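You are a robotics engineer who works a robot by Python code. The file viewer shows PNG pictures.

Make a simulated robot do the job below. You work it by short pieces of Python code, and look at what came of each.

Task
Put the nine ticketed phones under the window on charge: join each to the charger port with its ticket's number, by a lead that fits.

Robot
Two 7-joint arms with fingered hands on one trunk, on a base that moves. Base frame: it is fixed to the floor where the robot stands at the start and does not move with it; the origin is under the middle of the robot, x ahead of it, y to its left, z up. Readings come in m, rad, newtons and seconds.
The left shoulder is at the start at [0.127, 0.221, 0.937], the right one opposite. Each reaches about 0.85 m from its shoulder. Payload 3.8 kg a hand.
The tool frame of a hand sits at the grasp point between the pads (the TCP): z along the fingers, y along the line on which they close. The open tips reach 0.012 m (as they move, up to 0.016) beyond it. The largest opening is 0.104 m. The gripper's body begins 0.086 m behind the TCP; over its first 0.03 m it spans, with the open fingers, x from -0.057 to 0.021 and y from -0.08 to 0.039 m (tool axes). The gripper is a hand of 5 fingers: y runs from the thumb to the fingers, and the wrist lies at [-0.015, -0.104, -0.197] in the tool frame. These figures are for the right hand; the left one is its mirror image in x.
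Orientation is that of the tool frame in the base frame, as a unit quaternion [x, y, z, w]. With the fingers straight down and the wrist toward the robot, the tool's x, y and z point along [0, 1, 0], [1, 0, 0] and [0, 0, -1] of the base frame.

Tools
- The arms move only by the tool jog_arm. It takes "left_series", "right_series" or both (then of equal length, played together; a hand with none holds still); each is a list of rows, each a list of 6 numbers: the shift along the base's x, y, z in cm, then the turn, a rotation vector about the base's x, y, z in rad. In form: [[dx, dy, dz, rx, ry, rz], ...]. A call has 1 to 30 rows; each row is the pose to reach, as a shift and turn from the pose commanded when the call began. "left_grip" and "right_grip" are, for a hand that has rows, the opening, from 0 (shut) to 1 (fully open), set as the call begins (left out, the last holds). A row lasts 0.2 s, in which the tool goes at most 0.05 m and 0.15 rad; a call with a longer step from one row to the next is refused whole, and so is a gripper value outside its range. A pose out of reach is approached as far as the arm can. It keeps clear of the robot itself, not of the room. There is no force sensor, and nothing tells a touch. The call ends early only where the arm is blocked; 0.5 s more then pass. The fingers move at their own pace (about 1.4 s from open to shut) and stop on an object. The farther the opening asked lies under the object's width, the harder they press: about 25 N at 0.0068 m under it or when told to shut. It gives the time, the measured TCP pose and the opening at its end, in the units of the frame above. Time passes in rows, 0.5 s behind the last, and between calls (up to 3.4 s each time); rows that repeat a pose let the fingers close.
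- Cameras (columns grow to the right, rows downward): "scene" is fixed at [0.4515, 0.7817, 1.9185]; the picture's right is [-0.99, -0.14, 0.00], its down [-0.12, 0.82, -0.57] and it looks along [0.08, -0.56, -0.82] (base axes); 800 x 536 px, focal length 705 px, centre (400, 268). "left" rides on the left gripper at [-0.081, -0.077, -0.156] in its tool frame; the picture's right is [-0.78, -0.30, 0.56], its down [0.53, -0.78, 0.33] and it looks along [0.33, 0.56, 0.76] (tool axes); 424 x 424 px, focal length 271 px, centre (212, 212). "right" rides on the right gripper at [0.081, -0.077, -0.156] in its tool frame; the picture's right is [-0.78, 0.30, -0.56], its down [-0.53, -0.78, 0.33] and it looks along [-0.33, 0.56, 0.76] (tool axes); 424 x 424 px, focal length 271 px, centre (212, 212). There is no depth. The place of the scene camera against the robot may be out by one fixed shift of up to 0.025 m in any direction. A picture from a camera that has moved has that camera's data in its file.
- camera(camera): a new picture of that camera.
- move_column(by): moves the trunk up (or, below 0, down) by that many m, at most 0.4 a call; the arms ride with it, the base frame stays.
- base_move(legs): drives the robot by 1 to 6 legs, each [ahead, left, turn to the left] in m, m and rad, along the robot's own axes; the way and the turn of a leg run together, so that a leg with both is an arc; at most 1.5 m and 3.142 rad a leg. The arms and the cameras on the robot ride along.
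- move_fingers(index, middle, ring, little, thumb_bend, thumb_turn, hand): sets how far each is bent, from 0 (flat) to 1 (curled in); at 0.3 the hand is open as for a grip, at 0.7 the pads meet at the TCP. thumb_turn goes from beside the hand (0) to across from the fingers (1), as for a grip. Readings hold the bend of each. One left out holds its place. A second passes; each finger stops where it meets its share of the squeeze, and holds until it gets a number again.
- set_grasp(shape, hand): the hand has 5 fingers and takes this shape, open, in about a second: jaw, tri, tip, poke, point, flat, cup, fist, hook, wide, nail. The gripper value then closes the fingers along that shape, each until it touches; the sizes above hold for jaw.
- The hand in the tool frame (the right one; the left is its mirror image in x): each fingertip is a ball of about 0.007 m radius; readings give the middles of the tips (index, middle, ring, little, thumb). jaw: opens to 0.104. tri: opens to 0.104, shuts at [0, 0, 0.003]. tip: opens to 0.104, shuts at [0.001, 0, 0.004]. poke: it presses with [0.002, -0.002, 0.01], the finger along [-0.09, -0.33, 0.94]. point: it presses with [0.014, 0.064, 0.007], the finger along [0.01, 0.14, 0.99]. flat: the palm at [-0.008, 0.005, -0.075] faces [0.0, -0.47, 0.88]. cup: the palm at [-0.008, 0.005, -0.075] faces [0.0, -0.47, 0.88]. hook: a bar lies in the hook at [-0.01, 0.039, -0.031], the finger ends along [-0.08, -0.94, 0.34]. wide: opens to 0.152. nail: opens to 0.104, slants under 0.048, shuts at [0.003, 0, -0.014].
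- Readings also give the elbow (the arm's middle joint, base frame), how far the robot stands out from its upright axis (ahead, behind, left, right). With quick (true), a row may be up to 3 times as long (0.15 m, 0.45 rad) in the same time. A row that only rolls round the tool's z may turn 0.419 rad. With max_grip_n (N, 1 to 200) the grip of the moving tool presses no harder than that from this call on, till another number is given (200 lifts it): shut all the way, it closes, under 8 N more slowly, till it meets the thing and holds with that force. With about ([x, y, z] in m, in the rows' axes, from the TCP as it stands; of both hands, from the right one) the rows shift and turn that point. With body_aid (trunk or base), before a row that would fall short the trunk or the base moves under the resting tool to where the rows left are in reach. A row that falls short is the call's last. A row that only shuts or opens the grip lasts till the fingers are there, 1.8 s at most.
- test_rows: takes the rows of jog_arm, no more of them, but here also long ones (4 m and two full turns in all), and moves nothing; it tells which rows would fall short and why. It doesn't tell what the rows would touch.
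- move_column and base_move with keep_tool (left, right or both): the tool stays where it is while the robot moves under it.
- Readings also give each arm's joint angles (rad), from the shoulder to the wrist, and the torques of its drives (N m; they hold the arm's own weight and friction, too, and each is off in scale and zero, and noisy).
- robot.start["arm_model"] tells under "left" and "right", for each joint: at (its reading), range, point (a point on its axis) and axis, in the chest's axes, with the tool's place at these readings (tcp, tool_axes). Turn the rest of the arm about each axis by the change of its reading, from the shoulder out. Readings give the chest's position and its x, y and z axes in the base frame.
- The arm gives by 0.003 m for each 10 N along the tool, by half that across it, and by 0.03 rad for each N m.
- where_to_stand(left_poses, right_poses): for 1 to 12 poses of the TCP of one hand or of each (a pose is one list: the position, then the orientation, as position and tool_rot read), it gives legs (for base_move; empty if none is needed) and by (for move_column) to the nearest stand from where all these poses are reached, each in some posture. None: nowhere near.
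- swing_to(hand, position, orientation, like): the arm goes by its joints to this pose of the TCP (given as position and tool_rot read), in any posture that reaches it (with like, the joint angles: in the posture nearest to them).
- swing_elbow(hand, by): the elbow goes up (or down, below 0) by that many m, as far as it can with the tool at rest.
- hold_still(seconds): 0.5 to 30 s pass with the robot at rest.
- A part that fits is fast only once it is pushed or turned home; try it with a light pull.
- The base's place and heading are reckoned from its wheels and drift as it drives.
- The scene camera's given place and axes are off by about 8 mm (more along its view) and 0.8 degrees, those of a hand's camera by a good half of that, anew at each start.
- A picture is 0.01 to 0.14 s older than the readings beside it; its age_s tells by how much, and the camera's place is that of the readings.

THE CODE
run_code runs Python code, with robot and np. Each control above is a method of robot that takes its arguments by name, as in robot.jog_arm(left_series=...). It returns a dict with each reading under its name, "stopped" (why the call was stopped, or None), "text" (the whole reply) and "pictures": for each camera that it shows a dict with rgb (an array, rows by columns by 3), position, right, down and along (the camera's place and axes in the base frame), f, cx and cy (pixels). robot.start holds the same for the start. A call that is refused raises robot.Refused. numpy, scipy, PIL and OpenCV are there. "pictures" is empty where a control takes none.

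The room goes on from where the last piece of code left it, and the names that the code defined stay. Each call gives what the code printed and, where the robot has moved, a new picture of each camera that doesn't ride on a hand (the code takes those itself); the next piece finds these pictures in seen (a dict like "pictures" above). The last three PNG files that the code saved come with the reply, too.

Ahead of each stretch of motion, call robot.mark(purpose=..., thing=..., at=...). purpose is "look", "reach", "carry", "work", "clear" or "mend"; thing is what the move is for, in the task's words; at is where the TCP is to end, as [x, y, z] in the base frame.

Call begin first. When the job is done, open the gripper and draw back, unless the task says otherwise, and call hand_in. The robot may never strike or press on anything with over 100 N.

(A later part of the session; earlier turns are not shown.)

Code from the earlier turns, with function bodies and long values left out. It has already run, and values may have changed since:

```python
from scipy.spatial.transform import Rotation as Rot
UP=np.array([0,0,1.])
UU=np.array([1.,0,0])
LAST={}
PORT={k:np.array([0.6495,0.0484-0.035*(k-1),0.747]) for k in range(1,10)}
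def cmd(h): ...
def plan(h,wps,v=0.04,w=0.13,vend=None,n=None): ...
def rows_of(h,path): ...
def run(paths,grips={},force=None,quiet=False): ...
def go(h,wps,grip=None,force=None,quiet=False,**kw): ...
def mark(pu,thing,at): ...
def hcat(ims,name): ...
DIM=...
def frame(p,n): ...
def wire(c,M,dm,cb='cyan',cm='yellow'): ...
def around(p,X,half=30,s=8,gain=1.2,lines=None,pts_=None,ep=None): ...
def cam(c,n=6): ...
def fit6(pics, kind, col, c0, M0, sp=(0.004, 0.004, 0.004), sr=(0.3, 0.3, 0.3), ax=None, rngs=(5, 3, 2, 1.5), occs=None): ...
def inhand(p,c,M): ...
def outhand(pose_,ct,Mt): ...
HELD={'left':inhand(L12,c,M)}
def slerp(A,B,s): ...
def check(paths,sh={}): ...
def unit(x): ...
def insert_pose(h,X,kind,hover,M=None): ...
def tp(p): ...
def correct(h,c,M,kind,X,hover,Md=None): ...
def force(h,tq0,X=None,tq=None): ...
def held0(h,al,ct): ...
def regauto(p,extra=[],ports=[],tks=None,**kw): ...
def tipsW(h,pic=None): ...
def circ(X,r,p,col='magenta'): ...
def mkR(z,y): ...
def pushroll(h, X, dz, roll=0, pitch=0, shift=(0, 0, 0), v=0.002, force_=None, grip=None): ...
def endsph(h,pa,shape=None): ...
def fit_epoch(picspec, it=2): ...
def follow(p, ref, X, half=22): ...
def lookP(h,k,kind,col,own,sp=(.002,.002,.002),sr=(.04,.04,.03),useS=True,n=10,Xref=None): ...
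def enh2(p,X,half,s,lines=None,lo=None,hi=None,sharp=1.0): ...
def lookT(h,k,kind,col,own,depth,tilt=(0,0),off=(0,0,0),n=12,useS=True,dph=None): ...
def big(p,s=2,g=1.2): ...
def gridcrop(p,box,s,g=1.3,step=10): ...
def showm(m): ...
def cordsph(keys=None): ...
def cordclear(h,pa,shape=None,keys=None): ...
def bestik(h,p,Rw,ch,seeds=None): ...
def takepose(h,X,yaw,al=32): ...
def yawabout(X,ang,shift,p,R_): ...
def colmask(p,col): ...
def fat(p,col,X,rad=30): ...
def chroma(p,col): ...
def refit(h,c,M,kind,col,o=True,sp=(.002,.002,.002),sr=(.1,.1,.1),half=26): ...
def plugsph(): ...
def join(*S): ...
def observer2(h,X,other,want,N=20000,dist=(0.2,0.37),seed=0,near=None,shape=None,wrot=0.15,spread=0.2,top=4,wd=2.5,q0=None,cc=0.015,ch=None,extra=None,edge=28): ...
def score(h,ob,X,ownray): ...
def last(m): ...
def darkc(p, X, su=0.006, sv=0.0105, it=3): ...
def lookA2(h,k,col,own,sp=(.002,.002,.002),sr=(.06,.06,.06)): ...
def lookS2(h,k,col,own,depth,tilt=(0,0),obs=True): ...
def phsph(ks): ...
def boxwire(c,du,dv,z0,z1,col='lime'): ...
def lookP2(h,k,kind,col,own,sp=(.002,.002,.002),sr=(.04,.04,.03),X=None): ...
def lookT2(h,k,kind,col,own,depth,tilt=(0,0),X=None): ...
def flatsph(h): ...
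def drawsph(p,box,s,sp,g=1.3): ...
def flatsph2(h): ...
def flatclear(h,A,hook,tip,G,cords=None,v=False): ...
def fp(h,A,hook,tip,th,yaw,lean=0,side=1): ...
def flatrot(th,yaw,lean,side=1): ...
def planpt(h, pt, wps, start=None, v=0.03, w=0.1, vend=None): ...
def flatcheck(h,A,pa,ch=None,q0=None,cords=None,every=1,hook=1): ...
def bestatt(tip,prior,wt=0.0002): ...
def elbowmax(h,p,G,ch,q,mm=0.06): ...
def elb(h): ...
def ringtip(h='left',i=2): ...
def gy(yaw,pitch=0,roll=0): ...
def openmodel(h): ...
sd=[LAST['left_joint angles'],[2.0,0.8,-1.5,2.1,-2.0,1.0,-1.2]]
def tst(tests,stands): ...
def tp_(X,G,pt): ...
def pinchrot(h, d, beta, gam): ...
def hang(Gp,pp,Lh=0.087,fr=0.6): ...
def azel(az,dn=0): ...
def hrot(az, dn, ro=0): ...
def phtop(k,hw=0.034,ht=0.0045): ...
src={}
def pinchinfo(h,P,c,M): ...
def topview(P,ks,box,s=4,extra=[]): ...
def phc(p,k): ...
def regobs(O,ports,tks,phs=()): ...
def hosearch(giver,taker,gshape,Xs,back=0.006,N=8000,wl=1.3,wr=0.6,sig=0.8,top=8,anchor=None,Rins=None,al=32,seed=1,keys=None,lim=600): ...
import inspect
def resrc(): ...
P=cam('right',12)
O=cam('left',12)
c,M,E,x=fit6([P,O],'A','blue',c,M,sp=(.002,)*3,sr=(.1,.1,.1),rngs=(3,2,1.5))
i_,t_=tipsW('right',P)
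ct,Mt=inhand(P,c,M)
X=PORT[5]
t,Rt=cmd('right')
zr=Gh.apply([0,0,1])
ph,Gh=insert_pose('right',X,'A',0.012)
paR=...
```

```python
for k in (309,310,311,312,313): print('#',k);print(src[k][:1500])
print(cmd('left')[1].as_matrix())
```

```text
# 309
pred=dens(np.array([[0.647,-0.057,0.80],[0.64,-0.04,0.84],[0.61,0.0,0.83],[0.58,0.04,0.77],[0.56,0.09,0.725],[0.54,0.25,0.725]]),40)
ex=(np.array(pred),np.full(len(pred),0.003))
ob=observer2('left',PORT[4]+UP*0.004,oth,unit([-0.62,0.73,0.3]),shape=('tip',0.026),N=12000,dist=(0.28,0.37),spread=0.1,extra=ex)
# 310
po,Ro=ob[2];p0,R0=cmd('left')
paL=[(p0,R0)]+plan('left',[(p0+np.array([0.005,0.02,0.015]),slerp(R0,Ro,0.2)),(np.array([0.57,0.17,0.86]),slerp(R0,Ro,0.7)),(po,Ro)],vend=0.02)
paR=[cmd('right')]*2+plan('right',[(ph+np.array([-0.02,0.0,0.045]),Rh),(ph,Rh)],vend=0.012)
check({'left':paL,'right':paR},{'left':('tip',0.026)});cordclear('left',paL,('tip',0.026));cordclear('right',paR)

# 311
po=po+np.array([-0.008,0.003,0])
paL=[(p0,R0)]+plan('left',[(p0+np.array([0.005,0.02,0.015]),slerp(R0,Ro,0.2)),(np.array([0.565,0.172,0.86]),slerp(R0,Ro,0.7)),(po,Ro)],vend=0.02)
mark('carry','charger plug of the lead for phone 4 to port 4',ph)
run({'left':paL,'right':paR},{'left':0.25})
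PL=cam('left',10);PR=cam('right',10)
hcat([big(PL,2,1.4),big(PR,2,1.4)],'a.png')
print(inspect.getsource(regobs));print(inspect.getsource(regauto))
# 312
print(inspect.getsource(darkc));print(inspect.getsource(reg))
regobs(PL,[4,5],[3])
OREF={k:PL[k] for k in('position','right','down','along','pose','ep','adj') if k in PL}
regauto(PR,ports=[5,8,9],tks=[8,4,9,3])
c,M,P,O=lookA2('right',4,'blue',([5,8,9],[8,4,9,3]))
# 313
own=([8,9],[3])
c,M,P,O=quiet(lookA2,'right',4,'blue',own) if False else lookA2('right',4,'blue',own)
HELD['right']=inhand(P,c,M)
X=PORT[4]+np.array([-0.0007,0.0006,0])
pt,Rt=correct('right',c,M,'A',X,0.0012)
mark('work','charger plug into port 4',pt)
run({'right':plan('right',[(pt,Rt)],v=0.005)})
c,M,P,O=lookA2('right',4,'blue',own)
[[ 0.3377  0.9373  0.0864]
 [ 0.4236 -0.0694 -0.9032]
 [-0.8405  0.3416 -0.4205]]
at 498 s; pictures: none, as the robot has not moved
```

```python
oth=endsph('right',paR)
for q0 in ([2.2,0.8,-1.45,1.8,-1.74,0.92,-1.33],sd[0]):
  for want in ([-0.62,0.72,0.33],[-0.5,0.78,0.38]):
    ob=observer2('left',X+UP*0.004,oth,unit(want),shape=('nail',0.035),N=16000,dist=(0.25,0.36),spread=0.08,cc=0.018,q0=np.array(q0,float),wrot=0.1,near=(np.array([0.55,0.0,0.87]),hrot(-60,25,40)),top=3)
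```

```text
cost 1.03 D 0.35 tcp [0.613 0.085 0.856] z [ 0.61 -0.74 -0.28] y [0.73 0.39 0.56] turn 15 cam [0.437 0.126 0.92 ] px [351. 385.] q [ 0.78  0.73 -0.25  1.89 -2.53  0.29 -2.02] cordlos 0.023
[5757  266 5371 3714  423] 469
cost 1.06 D 0.35 tcp [0.594 0.06  0.83 ] z [ 0.43 -0.86 -0.28] y [0.9  0.41 0.13] turn 32 cam [0.457 0.137 0.942] px [287. 321.] q [ 1.09  1.08 -0.72  1.94 -2.56  0.35 -1.22] cordlos 0.021
[5736   13 5717 3615  489] 430
cost 1.03 D 0.35 tcp [0.613 0.085 0.856] z [ 0.61 -0.74 -0.28] y [0.73 0.39 0.56] turn 15 cam [0.437 0.126 0.92 ] px [351. 385.] q [ 0.78  0.73 -0.25  1.89 -2.54  0.29 -2.  ] cordlos 0.023
cost 1.03 D 0.27 tcp [0.672 0.032 0.899] z [ 0.95 -0.12 -0.29] y [-0.07 -0.99  0.15] turn 118 cam [0.504 0.116 0.856] px [353.  65.] q [ 1.63  0.87 -1.    1.61 -1.51  0.43  1.59] cordlos 0.020
[5757  266 5371 3714  423] 469
cost 0.99 D 0.27 tcp [ 0.66  -0.007  0.885] z [ 0.77 -0.55 -0.32] y [-0.45 -0.83  0.34] turn 112 cam [0.538 0.134 0.838] px [379. 172.] q [ 1.6   0.69 -0.9   1.23 -0.73  0.89  0.87] cordlos 0.016
cost 1.00 D 0.25 tcp [0.675 0.032 0.884] z [ 0.99 -0.04 -0.11] y [-0.04 -1.    0.06] turn 127 cam [0.513 0.111 0.815] px [307.  35.] q [ 1.54  0.89 -1.02  1.68 -1.83  0.25  1.68] cordlos 0.021
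cost 1.02 D 0.29 tcp [0.658 0.018 0.861] z [ 0.84 -0.26 -0.48] y [-0.22 -0.97  0.14] turn 115 cam [0.502 0.132 0.855] px [306. 144.] q [ 1.6   0.79 -0.92  1.47 -1.28  0.75  1.39] cordlos 0.019
[5736   13 5717 3615  489] 430
at 498 s; pictures: none, as the robot has not moved
```

```python
p0,R0=cmd('left')
ob=observer2('left',X+UP*0.004,oth,unit([-0.6,0.72,0.36]),shape=('nail',0.035),N=50000,dist=(0.27,0.38),spread=0.07,cc=0.02,q0=np.array(LAST['left_joint angles']),wrot=0.15,near=(np.array([0.55,0.03,0.87]),R0),top=6)
for po,Ro in ob:
    z0=R0.apply([0,0,1])
    paL=[(p0,R0)]+plan('left',[(p0-z0*0.03+np.array([0,0.005,0]),R0),(np.array([0.545,0.0,0.915]),slerp(R0,Ro,0.6)),(po,Ro)],vend=0.02)
    check({'left':paL},{'left':('nail',0.035)});cordclear('left',paL,('nail',0.035))
    print(robot.test_rows(left_series=rows_of('left',paL))['text'][:100])
```

```text
[17951   598 14078 12823  2017] 2533
at 498 s; pictures: none, as the robot has not moved
```

```python
s=inspect.getsource(observer2).replace('[:200]','[:lim]').replace('edge=28)','edge=28,lim=200,j6=0.25)').replace('q[5]>0.25','q[5]>j6');exec(s);OBS2SRC=s
ob=observer2('left',X+UP*0.004,oth,unit([-0.6,0.72,0.36]),shape=('nail',0.035),N=30000,dist=(0.27,0.38),spread=0.07,cc=0.02,q0=np.array(LAST['left_joint angles']),wrot=0.15,near=(np.array([0.55,0.03,0.87]),R0),top=6,lim=900,j6=0.2)
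for po,Ro in ob:
    z0=R0.apply([0,0,1])
    paL=[(p0,R0)]+plan('left',[(p0-z0*0.03+np.array([0,0.005,0]),R0),(np.array([0.545,0.0,0.915]),slerp(R0,Ro,0.6)),(po,Ro)],vend=0.02)
    check({'left':paL},{'left':('nail',0.035)});cordclear('left',paL,('nail',0.035))
    print(robot.test_rows(left_series=rows_of('left',paL))['text'][:100])
```

```text
cost 1.04 D 0.34 tcp [0.602 0.077 0.847] z [ 0.66 -0.74 -0.16] y [0.67 0.47 0.57] turn 38 cam [0.42  0.116 0.894] px [334. 394.] q [ 0.65  0.5  -0.12  1.91 -2.48  0.23 -2.25] cordlos 0.026
cost 1.05 D 0.35 tcp [0.603 0.058 0.857] z [ 0.53 -0.84  0.06] y [0.81 0.53 0.25] turn 41 cam [0.437 0.143 0.906] px [236. 388.] q [ 0.69  0.51 -0.17  1.88 -2.38  0.23 -1.9 ] cordlos 0.023
cost 1.07 D 0.36 tcp [0.553 0.057 0.803] z [ 0.47 -0.87 -0.14] y [0.87 0.43 0.27] turn 31 cam [0.399 0.141 0.882] px [277. 297.] q [ 0.52  0.74 -0.19  2.02 -2.38  0.24 -1.86] cordlos 0.026
cost 1.08 D 0.37 tcp [0.556 0.075 0.803] z [ 0.44 -0.83 -0.34] y [0.89 0.34 0.3 ] turn 24 cam [0.408 0.143 0.906] px [309. 281.] q [ 0.66  1.02 -0.32  2.03 -2.41  0.28 -1.71] cordlos 0.025
cost 1.08 D 0.35 tcp [0.571 0.091 0.788] z [ 0.45 -0.73 -0.51] y [0.89 0.41 0.2 ] turn 32 cam [0.436 0.129 0.92 ] px [365. 274.] q [ 1.16  1.25 -0.87  2.03 -2.67  0.44 -1.2 ] cordlos 0.023
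cost 1.09 D 0.36 tcp [0.585 0.08  0.838] z [ 0.63 -0.78 -0.06] y [0.75 0.58 0.32] turn 41 cam [0.412 0.137 0.899] px [290. 381.] q [ 0.56  0.38 -0.03  1.99 -2.52  0.36 -2.03] cordlos 0.025
[10723   358  8567  7644  1218] 1490
left n 10 err 0.0000 margin 0.00 |j6| 0.20 body ((0.0462, 25, 'table'), 9) fingers ((0.076, 1, 'ph6'), 9) q [ 0.66  0.56 -0.17  1.91 -2.67  0.2  -2.01]
between (0.0108, 0)
cords left (0.0251, 9, 8, [0.625, 0.149, 0.807])
every row is in reach
left fingertips at the last pose, as now bent (base frame): [[0.566, 0.227, 0.
left n 10 err 0.0000 margin 0.16 |j6| 0.19 body ((0.0392, 25, 'table'), 9) fingers ((0.0667, 2, 'ph6'), 9) q [ 0.7   0.57 -0.23  1.88 -2.56  0.19 -1.66]
between (0.0108, 0)
cords left (0.0236, 9, 8, [0.623, 0.105, 0.789])
every row is in reach
left fingertips at the last pose, as now bent (base frame): [[0.574, 0.214, 0.
left n 10 err 0.0000 margin 0.10 |j6| 0.19 body ((0.0354, 20, 'table'), 9) fingers ((0.0665, 4, 'table'), 9) q [ 0.55  0.83 -0.26  2.02 -2.62  0.19 -1.55]
between (0.0108, 0)
cords left (0.0309, 9, 7, [0.601, 0.094, 0.772])
every row is in reach
left fingertips at the last pose, as now bent (base frame): [[0.528, 0.2, 0.81
left n 11 err 0.0000 margin 0.09 |j6| 0.20 body ((0.0498, 8, 'table'), 10) fingers ((0.0688, 4, 'table'), 10) q [ 0.76  1.13 -0.47  2.03 -2.7   0.22 -1.34]
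between (0.0108, 0)
cords left (0.0336, 10, 7, [0.603, 0.099, 0.775])
every row is in reach
left fingertips at the last pose, as now bent (base frame): [[0.528, 0.216, 0.
left n 11 err 0.0000 margin 0.11 |j6| 0.21 body ((0.0416, 8, 'table'), 10) fingers ((0.0621, 4, 'table'), 10) q [ 1.38  1.29 -1.11  2.03 -2.75  0.42 -1.05]
between (0.0108, 0)
cords left (0.0207, 10, 2, [0.625, 0.149, 0.807])
every row is in reach
left fingertips at the last pose, as now bent (base frame): [[0.539, 0.234, 0.
left n 11 err 0.0000 margin 0.02 |j6| 0.21 body ((0.0522, 24, 'table'), 10) fingers ((0.0895, 1, 'ph6'), 10) q [ 0.57  0.49 -0.09  1.99 -2.69  0.31 -1.77]
between (0.0108, 0)
cords left (0.0305, 10, 8, [0.605, 0.102, 0.777])
every row is in reach
left fingertips at the last pose, as now bent (base frame): [[0.55, 0.229, 0.8
at 498 s; pictures: scene
```

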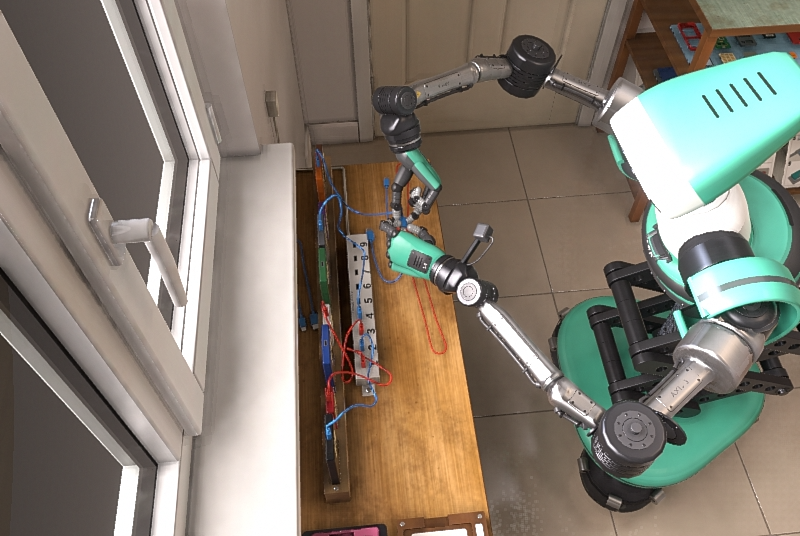

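```python
po,Ro=ob[3];po=po+np.array([0.004,-0.006,0.0]);z0=R0.apply([0,0,1])
paL=[(p0,R0)]*2+plan('left',[(p0-z0*0.03,R0),(np.array([0.535,-0.03,0.885]),slerp(R0,Ro,0.5)),(np.array([0.54,0.045,0.835]),slerp(R0,Ro,0.9)),(po,Ro)],v=0.035,vend=0.02)
ph,Gh=insert_pose('right',X,'A',0.012);t,Rt=cmd('right')
pfr=ph+np.array([-0.035,-0.002,0.008])
paR=[(t,Rt)]*5+plan('right',[((0.56,-0.15,0.86),slerp(Rt,Gh,0.5)),((0.575,-0.11,0.815),slerp(Rt,Gh,0.9)),(pfr,Gh)],v=0.03,w=0.13,vend=0.012)
check({'left':paL,'right':paR},{'left':('nail',0.028)});cordclear('left',paL,('nail',0.028),keys=[1,2,3,4]);cordclear('right',paR,keys=[1,2,3,4])
n=max(len(paL),len(paR));pad=lambda pa,n:pa+[pa[-1]]*(n-len(pa))
print(robot.test_rows(left_series=rows_of('left',pad(paL,n)),right_series=rows_of('right',pad(paR,n)))['text'][:300])
```

```text
left n 22 err 0.0000 margin 0.13 |j6| 0.24 body ((0.0498, 8, 'table'), 11) fingers ((0.0699, 4, 'table'), 11) q [ 0.63  0.89 -0.25  2.02 -2.31  0.37 -1.92]
right n 22 err 0.0000 margin 0.29 |j6| 1.65 body ((0.0489, 8, 'table'), 21) fingers ((0.0402, 0, 'charger'), 21) q [ 2.32 -0.11 -2.1   1.31 -2.12  1.7   0.21]
between (0.0096, 0)
cords left (0.0285, 11, 7, [0.603, 0.099, 0.775])
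cords right (0.0244, 21, 0, [0.633, -0.112, 0.822])
every row is in reach
left fingertips at the last pose, as now bent (base frame): [[0.533, 0.211, 0.815], [0.494, 0.242, 0.814], [0.489, 0.252, 0.802], [0.485, 0.261, 0.793], [0.512, 0.199, 0.806]]
right fingertips at the last pose, as now bent (base frame): [[0.623, 0.039, 0.798], [0.568, 0.04, 0.8
at 498 s; pictures: scene
```

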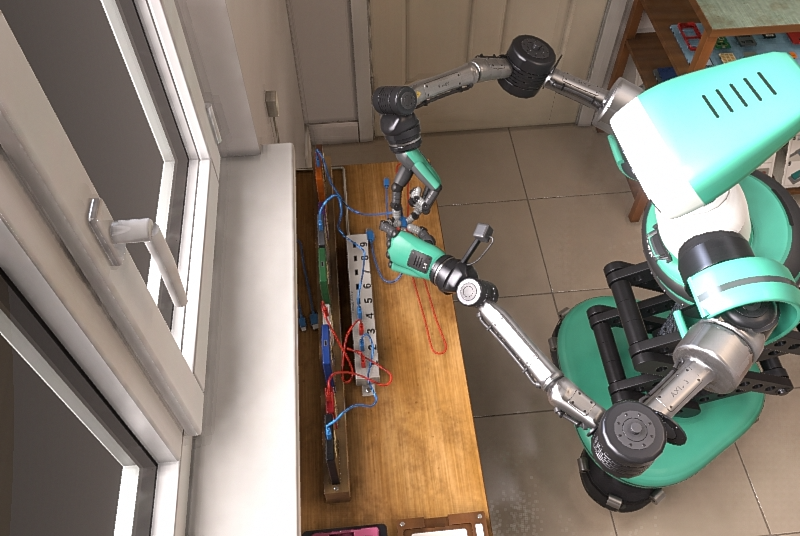

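```python
mark('carry','charger plug of the lead for phone 5 to port 5',ph)
run({'left':paL,'right':paR},{'left':0.26})
PL=cam('left',10);PR=cam('right',10)
hcat([big(PL,2,1.4),big(PR,2,1.4)],'a.png')
```

```text
left at [0.5607 0.066  0.802 ] off mm [ 0.4 -3.1 -1. ] mrad [-1. -1.  2.] gap 0.0262 idx [-0.0016  0.0208 -0.0127] thb [-0.0016 -0.0218 -0.0148] q [ 0.83  1.14 -0.56  2.03 -2.83  0.24 -1.18] tq [ 9.95  6.51  8.28  2.42 -0.39 -0.81 -0.12]
right at [ 0.6073 -0.0957  0.7988] off mm [-0.9 -1.   0.1] mrad [-2. -1.  2.] gap 0.0102 idx [0.0005 0.0116 0.0039] thb [ 0.0002 -0.0136  0.0019] q [ 2.35 -0.11 -2.12  1.33 -2.1   1.7   0.22] tq [14.43  0.66  5.02 -2.91 -0.8   0.56  0.01]
at 504 s; pictures: scene, a.png
```

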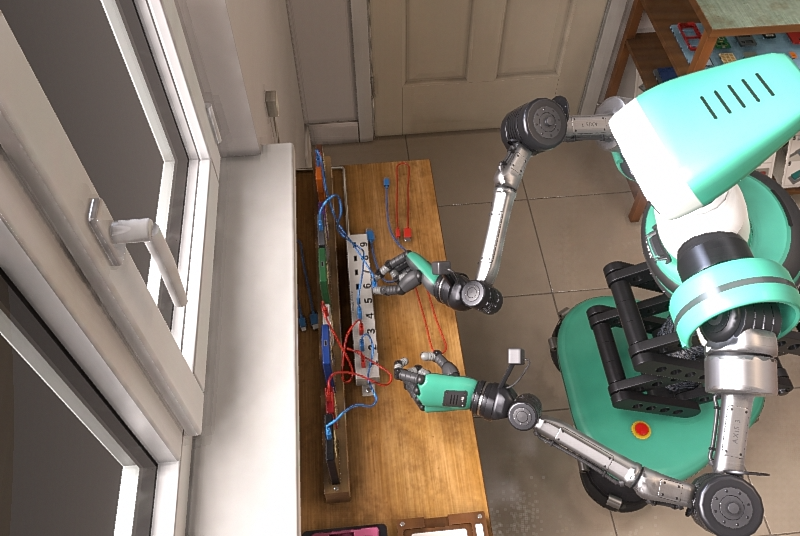

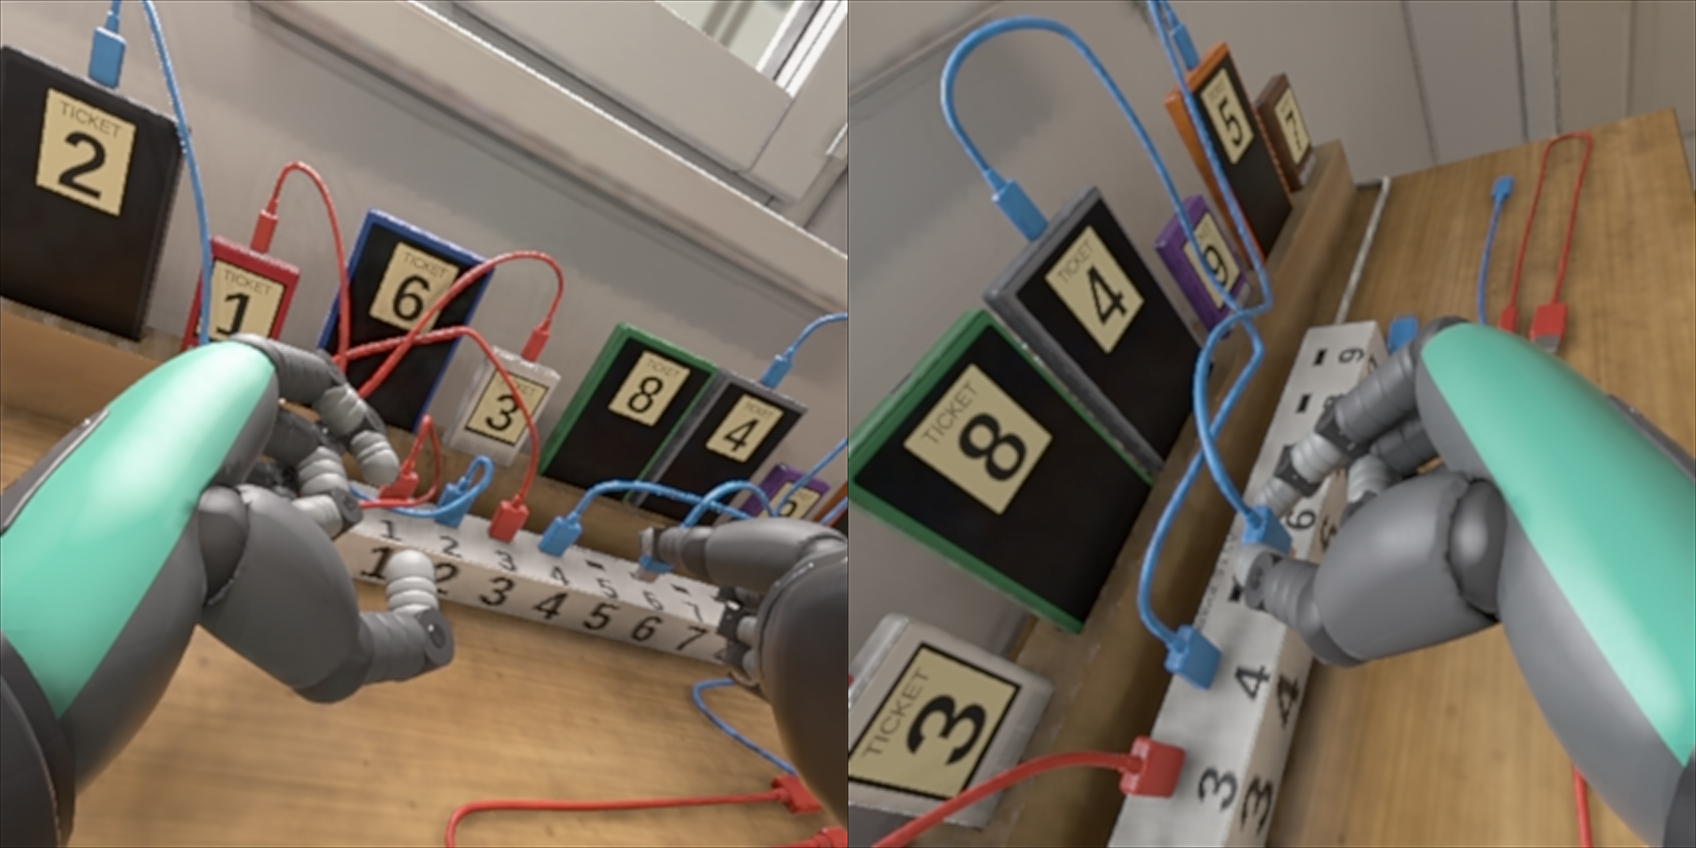

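```python
regobs(PL,[5,7],[8,4])
OREF={k:PL[k] for k in('position','right','down','along','pose','ep','adj') if k in PL}
own=([8,9],[8,4,3])
regauto(PR,ports=own[0],tks=own[1])
P,O=PR,PL
c,M,E,x=fit6([O,P],'A','blue',*outhand(tp(P),*HELD['right']),sp=(.002,)*3,sr=(.1,.15,.1),rngs=(3,2,1.5));pinchinfo('right',P,c,M);print(M[:,2])
hcat([enh2(O,c,16,17,wire(c,M,DIM['A']),sharp=0.5),enh2(O,c,16,17,sharp=0.5),around(P,c,28,10,1.5,wire(c,M,DIM['A']),None,E[1])],'a.png')
```

```text
tickets [8, 4]
reg left [ 0.5  0.3 -0.1 -0.5  0.4  0. ] res px [ 0.   0.1  0.1 -0.   0.3  0.  -0.4 -0. ]
tickets [8, 4, 3]
reg right [-0.3 -1.7  0.2 -0.4 -0.   2.3] res px [ 0.1 -0.1 -0.   0.1  0.4 -0.5 -0.1  0.6 -0.4 -0. ]
c [ 0.6148 -0.0952  0.7912] axis [-0.0185  0.0489 -0.9986] in hand [-0.0043 -0.0011  0.0083] alpha 28.8 pinch (along,width,thick) [-6.7 -0.4  2.4] y [-0.049  0.994  0.094]
[-0.9953 -0.0958  0.0137]
at 504 s; pictures: a.png
```

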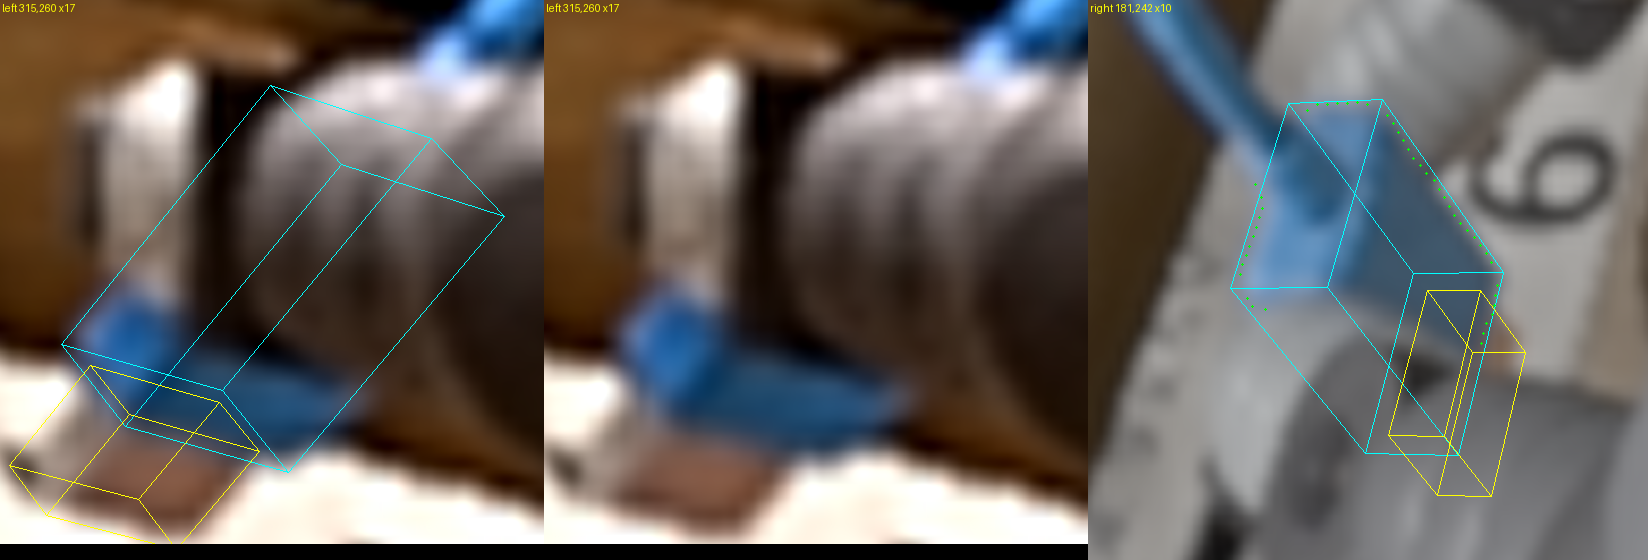

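```python
HELD['right']=inhand(P,c,M)
X=PORT[5]+np.array([-0.0007,0.0006,0])
Md=Rot.from_euler('z',3,degrees=True).as_matrix()@frame(-UP,-UU)
pt,Rt=correct('right',c,M,'A',X,0.004,Md)
paR=plan('right',[(pt+np.array([-0.01,0,0.005]),Rt),(pt,Rt)],v=0.012,vend=0.006);check({'right':paR})
run({'right':paR})
c,M,P,O=lookA2('right',5,'blue',own)
```

```text
right n 5 err 0.0000 margin 0.21 |j6| 1.72 body ((0.0162, 7, 'charger'), 4) fingers ((0.022, 3, 'charger'), 4) q [ 2.18 -0.19 -2.08  1.06 -2.24  1.72  0.1 ]
between (0.0263, 4)
right at [ 0.6383 -0.0903  0.7829] off mm [-1.4  0.2  1.4] mrad [-5. -0.  0.] gap 0.0102 idx [0.0005 0.0116 0.0039] thb [ 0.0002 -0.0136  0.0019] q [ 2.14 -0.19 -2.05  1.05 -2.29  1.73  0.09] tq [15.67  0.09  4.84 -1.73 -0.75  0.55  0.01]
in hand [-0.0039 -0.0014  0.0075] alpha 28.0 axis [-0.0149 -0.011  -0.9998] n [-0.9985 -0.0532  0.0155] tip mm [-2.9  1.5  3.4] [12, 47]
at 506 s; pictures: scene, a.png
```

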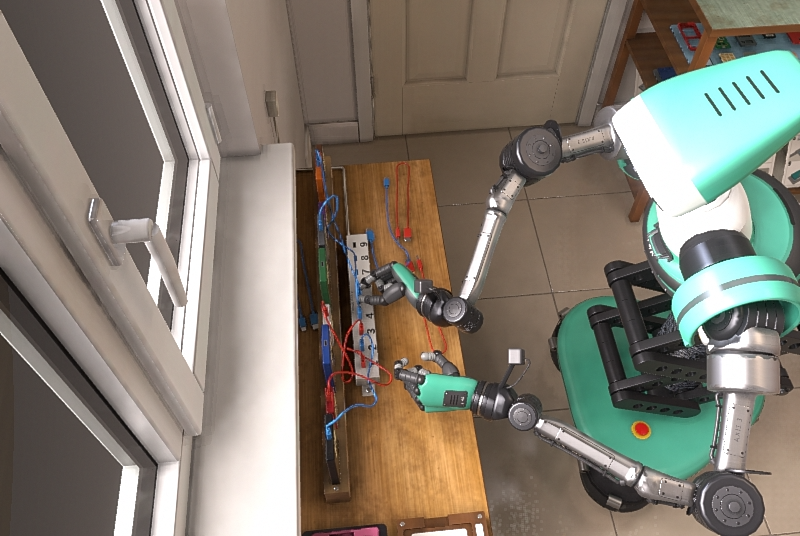

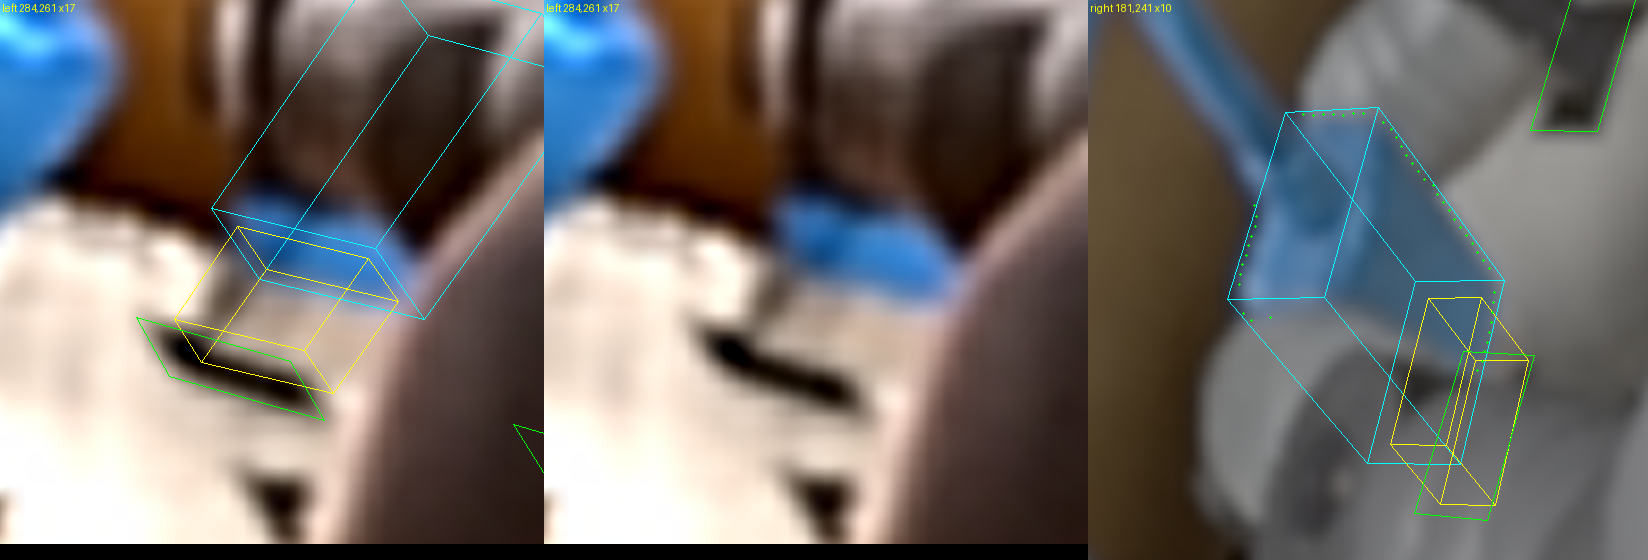

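```python
HELD['right']=inhand(P,c,M)
Md=Rot.from_euler('z',1.5,degrees=True).as_matrix()@frame(-UP,-UU)
pt,Rt=correct('right',c,M,'A',X+np.array([0,0.0004,0]),0.0012,Md)
mark('work','charger plug into port 5',pt-UP*0.009)
run({'right':plan('right',[(pt,Rt)],v=0.005)})
c,M,P,O=lookA2('right',5,'blue',own)
```

```text
right at [ 0.6405 -0.0915  0.78  ] off mm [-0.9 -0.2  0.8] mrad [3. 5. 2.] gap 0.0102 idx [0.0005 0.0116 0.0039] thb [ 0.0002 -0.0136  0.0019] q [ 2.12 -0.2  -2.03  1.01 -2.31  1.74  0.09] tq [14.91 -0.11  4.45 -1.6  -0.87  0.58  0.  ]
in hand [-0.004  -0.0013  0.0079] alpha 27.9 axis [-0.0059  0.0166 -0.9998] n [-0.9998 -0.0208  0.0055] tip mm [-0.1  0.8  1.8] [7, 47]
at 506 s; pictures: scene, a.png
```

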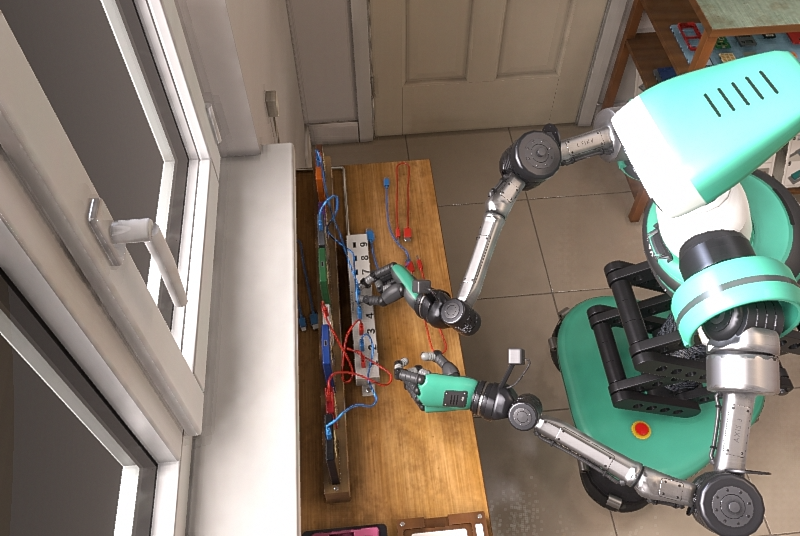

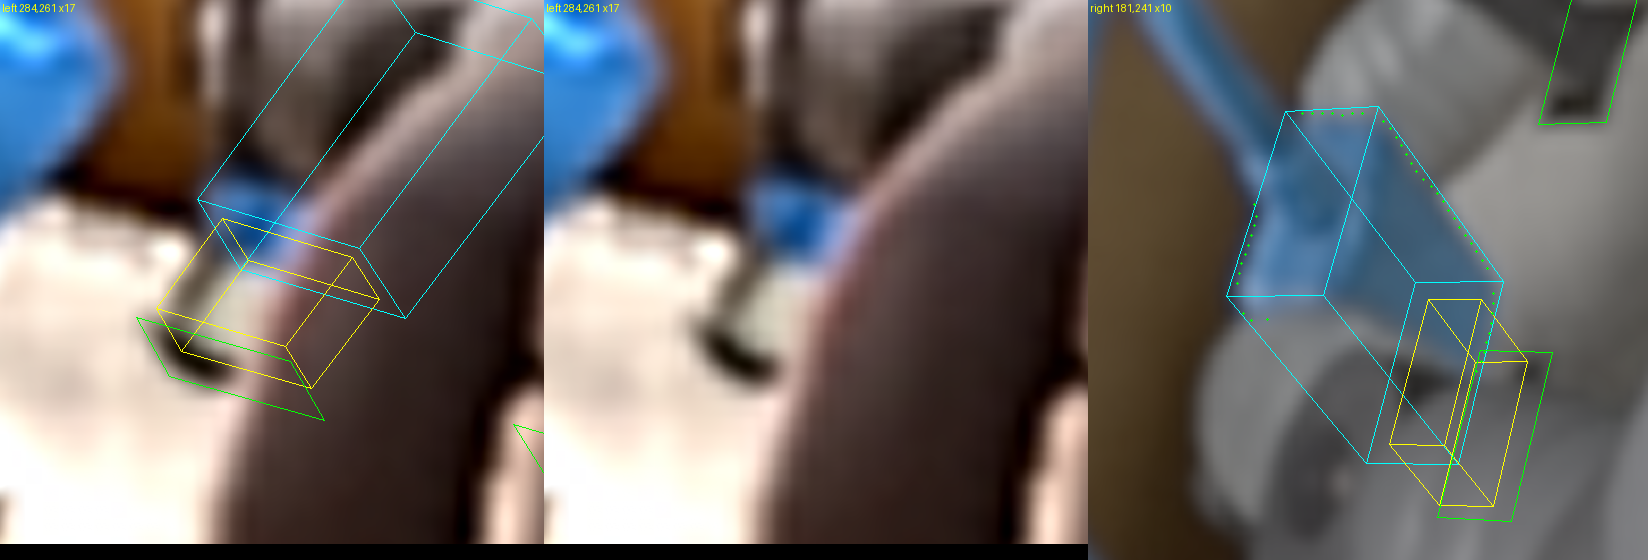

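```python
tq0=np.array(LAST['right_joint torques'])
pushroll('right',PORT[5],0.0095,shift=(-0.0004,0,0),v=0.002)
print(force('right',tq0,PORT[5]))
c,M,P,O=lookS2('right',5,'blue',own,0.002)
```

```text
right at [ 0.6408 -0.0915  0.7744] off mm [-0.2 -0.3  4.7] mrad [-3. -5. -2.] gap 0.0108 idx [0.0005 0.0116 0.0039] thb [ 0.0014 -0.0143  0.0017] q [ 1.99 -0.16 -1.86  1.   -2.55  1.8   0.03] tq [10.44 -1.26  3.91  1.07  0.94 -0.15 -0.34]
(array([ 2.5, -2.4,  7.2]), array([ 0.46,  0.89, -0.1 ,  0.69,  0.04, -0.05,  0.  ]))
depth 3.3 top->+v -2.2 top->wall 2.0 yaw -0.3 lat [-0.   0.3] [6, 49]
in hand [-0.0027 -0.0008  0.0084]
at 508 s; pictures: scene, a.png
```

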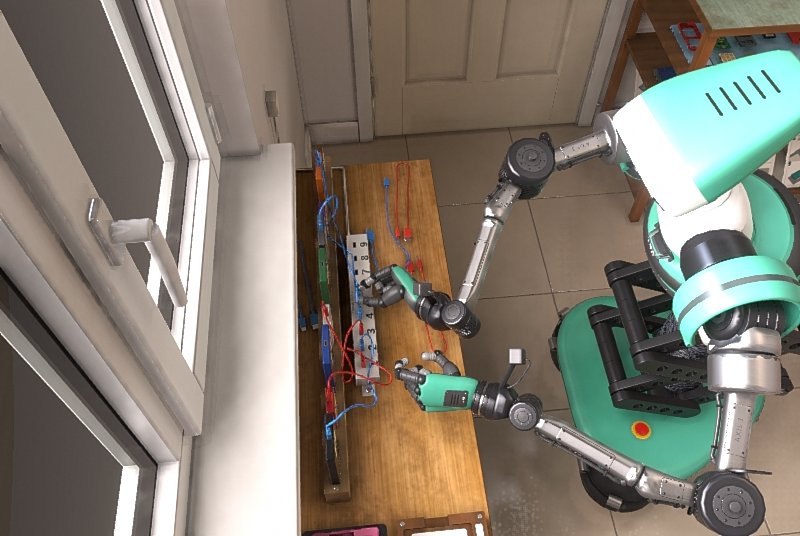

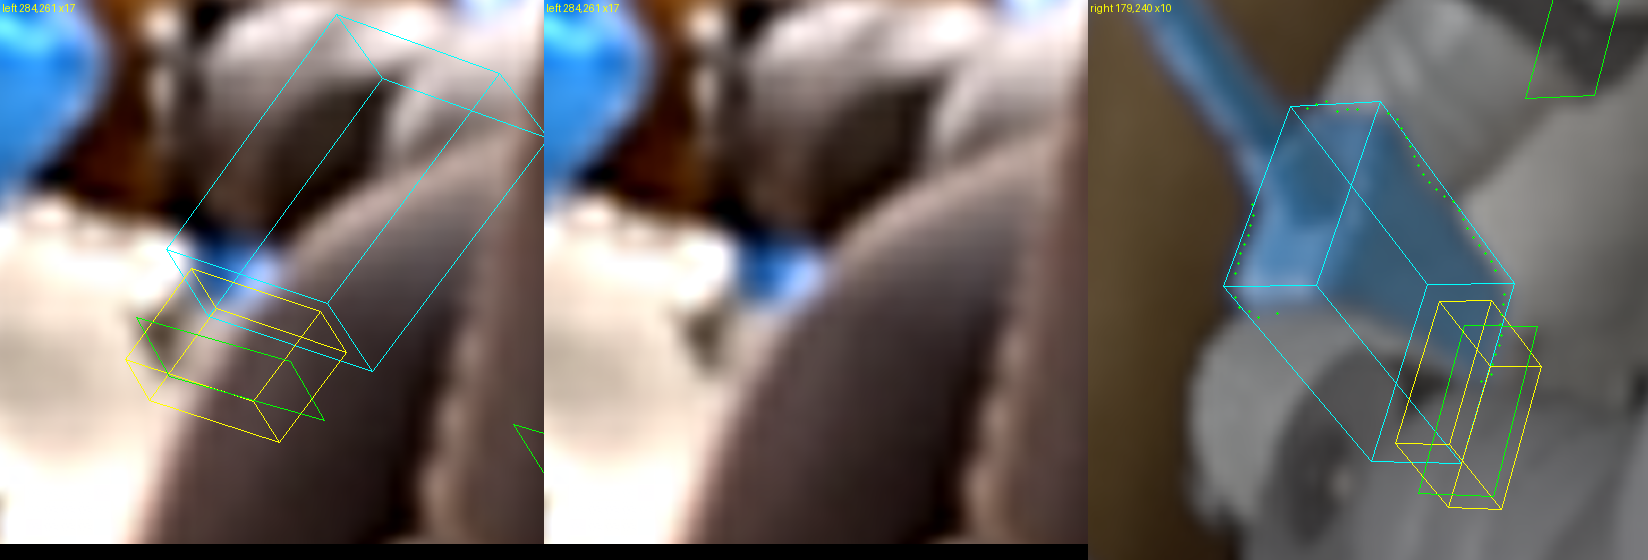

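```python
pushroll('right',PORT[5],0.008,roll=1.8,pitch=-0.5,shift=(0.0003,0.0008,0),v=0.002,force_=18,grip=0)
print(force('right',tq0,PORT[5]))
c,M,P,O=lookS2('right',5,'blue',own,0.007)
```

```text
right at [ 0.6399 -0.0908  0.7672] off mm [-1.3 -1.   5.6] mrad [ 3. -6. -0.] gap 0.0094 idx [0.0036 0.0099 0.0038] thb [ 0.0014 -0.0143  0.0017] q [ 1.94 -0.18 -1.83  0.96 -2.63  1.82 -0.  ] tq [ 8.56 -2.08  3.58  0.95  1.22 -0.52 -0.44]
(array([ 1.4, -3.3,  9.7]), array([-0.01,  0.34, -0.19,  0.36, -0.08, -0.  , -0.02]))
depth 9.8 top->+v 0.4 top->wall 5.2 yaw 0.5 lat [0.1 0.2] [0, 49]
in hand [-0.0023 -0.0007  0.0084]
at 510 s; pictures: scene, a.png
```

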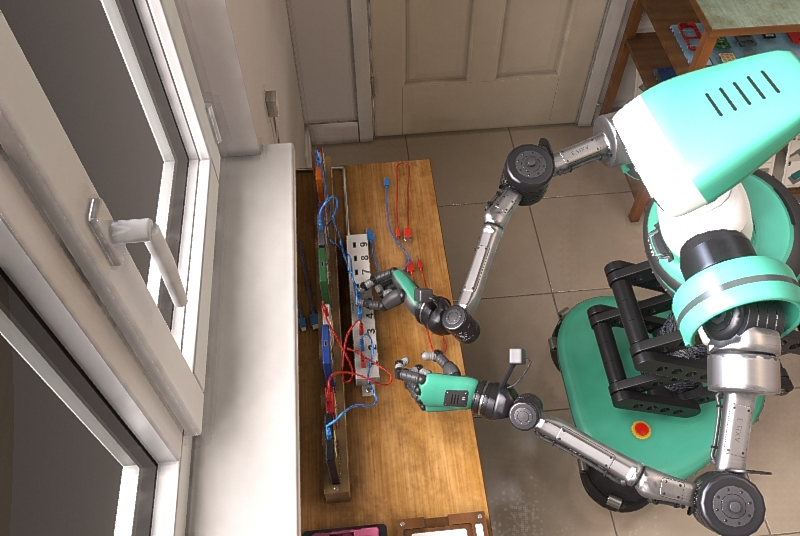

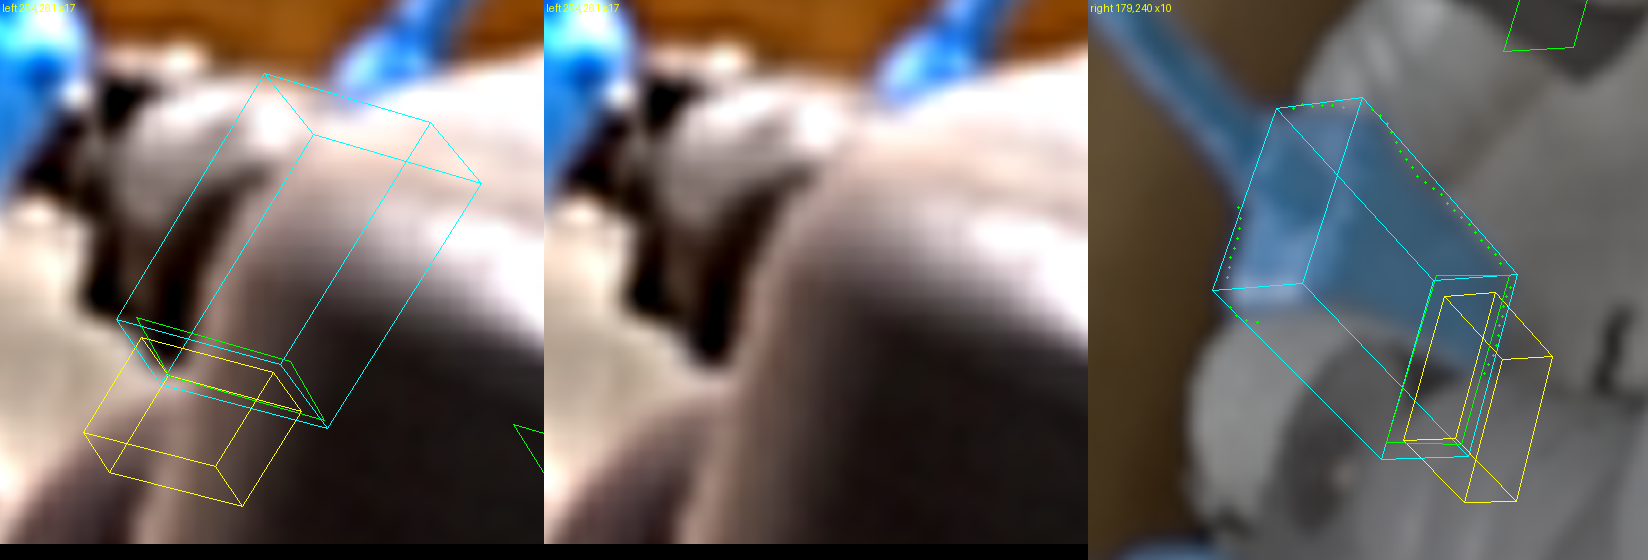

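```python
pushroll('right',PORT[5],0.003,roll=0,pitch=-1.0,shift=(0,0.0005,0),v=0.0015)
print(force('right',tq0,PORT[5]))
c,M,P,O=lookS2('right',5,'blue',own,0.009)
```

```text
right at [ 0.6414 -0.0904  0.7653] off mm [ 0.4 -1.   6.8] mrad [ -0. -10.  -4.] gap 0.0093 idx [0.0031 0.0107 0.0039] thb [ 0.0027 -0.013   0.0023] q [ 1.93 -0.18 -1.84  0.96 -2.64  1.82  0.02] tq [ 7.6  -2.77  3.42  1.36  1.52 -0.87 -0.52]
(array([ 1.2, -4.4, 11.4]), array([ 0.03,  0.2 , -0.31,  0.29, -0.09,  0.  , -0.03]))
depth 10.1 top->+v -0.8 top->wall 5.6 yaw 0.4 lat [0.3 0.5] [1, 51]
in hand [-0.0023  0.0003  0.0092]
at 510 s; pictures: scene, a.png
```

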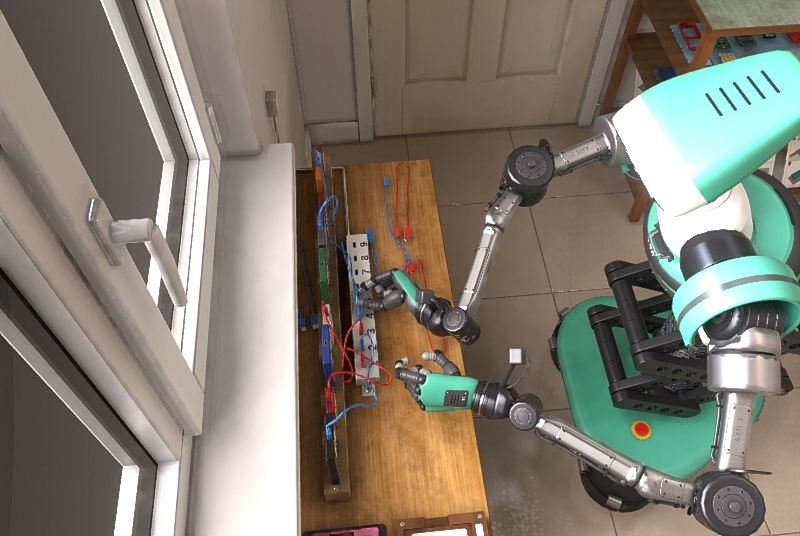

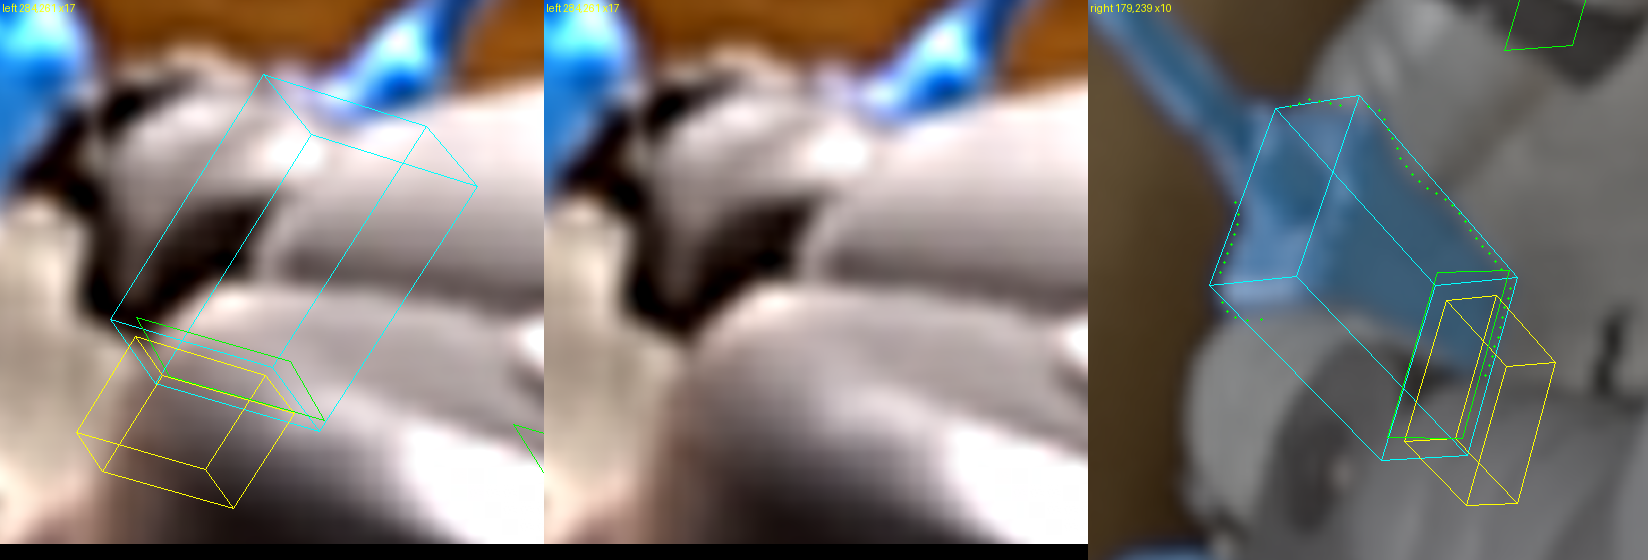

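```python
t,Rt=cmd('right')
go('right',[(t+UP*0.013+np.array([0,-0.001,0]),Rt)],v=0.004)
print(force('right',tq0,PORT[5]))
c,M,P,O=lookS2('right',5,'blue',own,0.009)
```

```text
right at [ 0.6423 -0.0902  0.771 ] off mm [ 1.3  0.1 -0.5] mrad [ 4.  1. -0.] gap 0.0089 idx [0.0016 0.011  0.0041] thb [-0.0005 -0.0138  0.0035] q [ 1.95 -0.17 -1.83  0.98 -2.63  1.83  0.  ] tq [20.15 -0.62  6.   -1.63 -2.35  1.15  0.25]
(array([ 1.9, -0.6, -8.5]), array([ 0.3 ,  0.42,  0.35,  0.12,  0.1 , -0.04, -0.04]))
depth 10.0 top->+v 0.3 top->wall 8.9 yaw 1.6 lat [0.3 0.3] [0, 47]
in hand [-0.0062 -0.0005  0.0098]
at 512 s; pictures: scene, a.png
```

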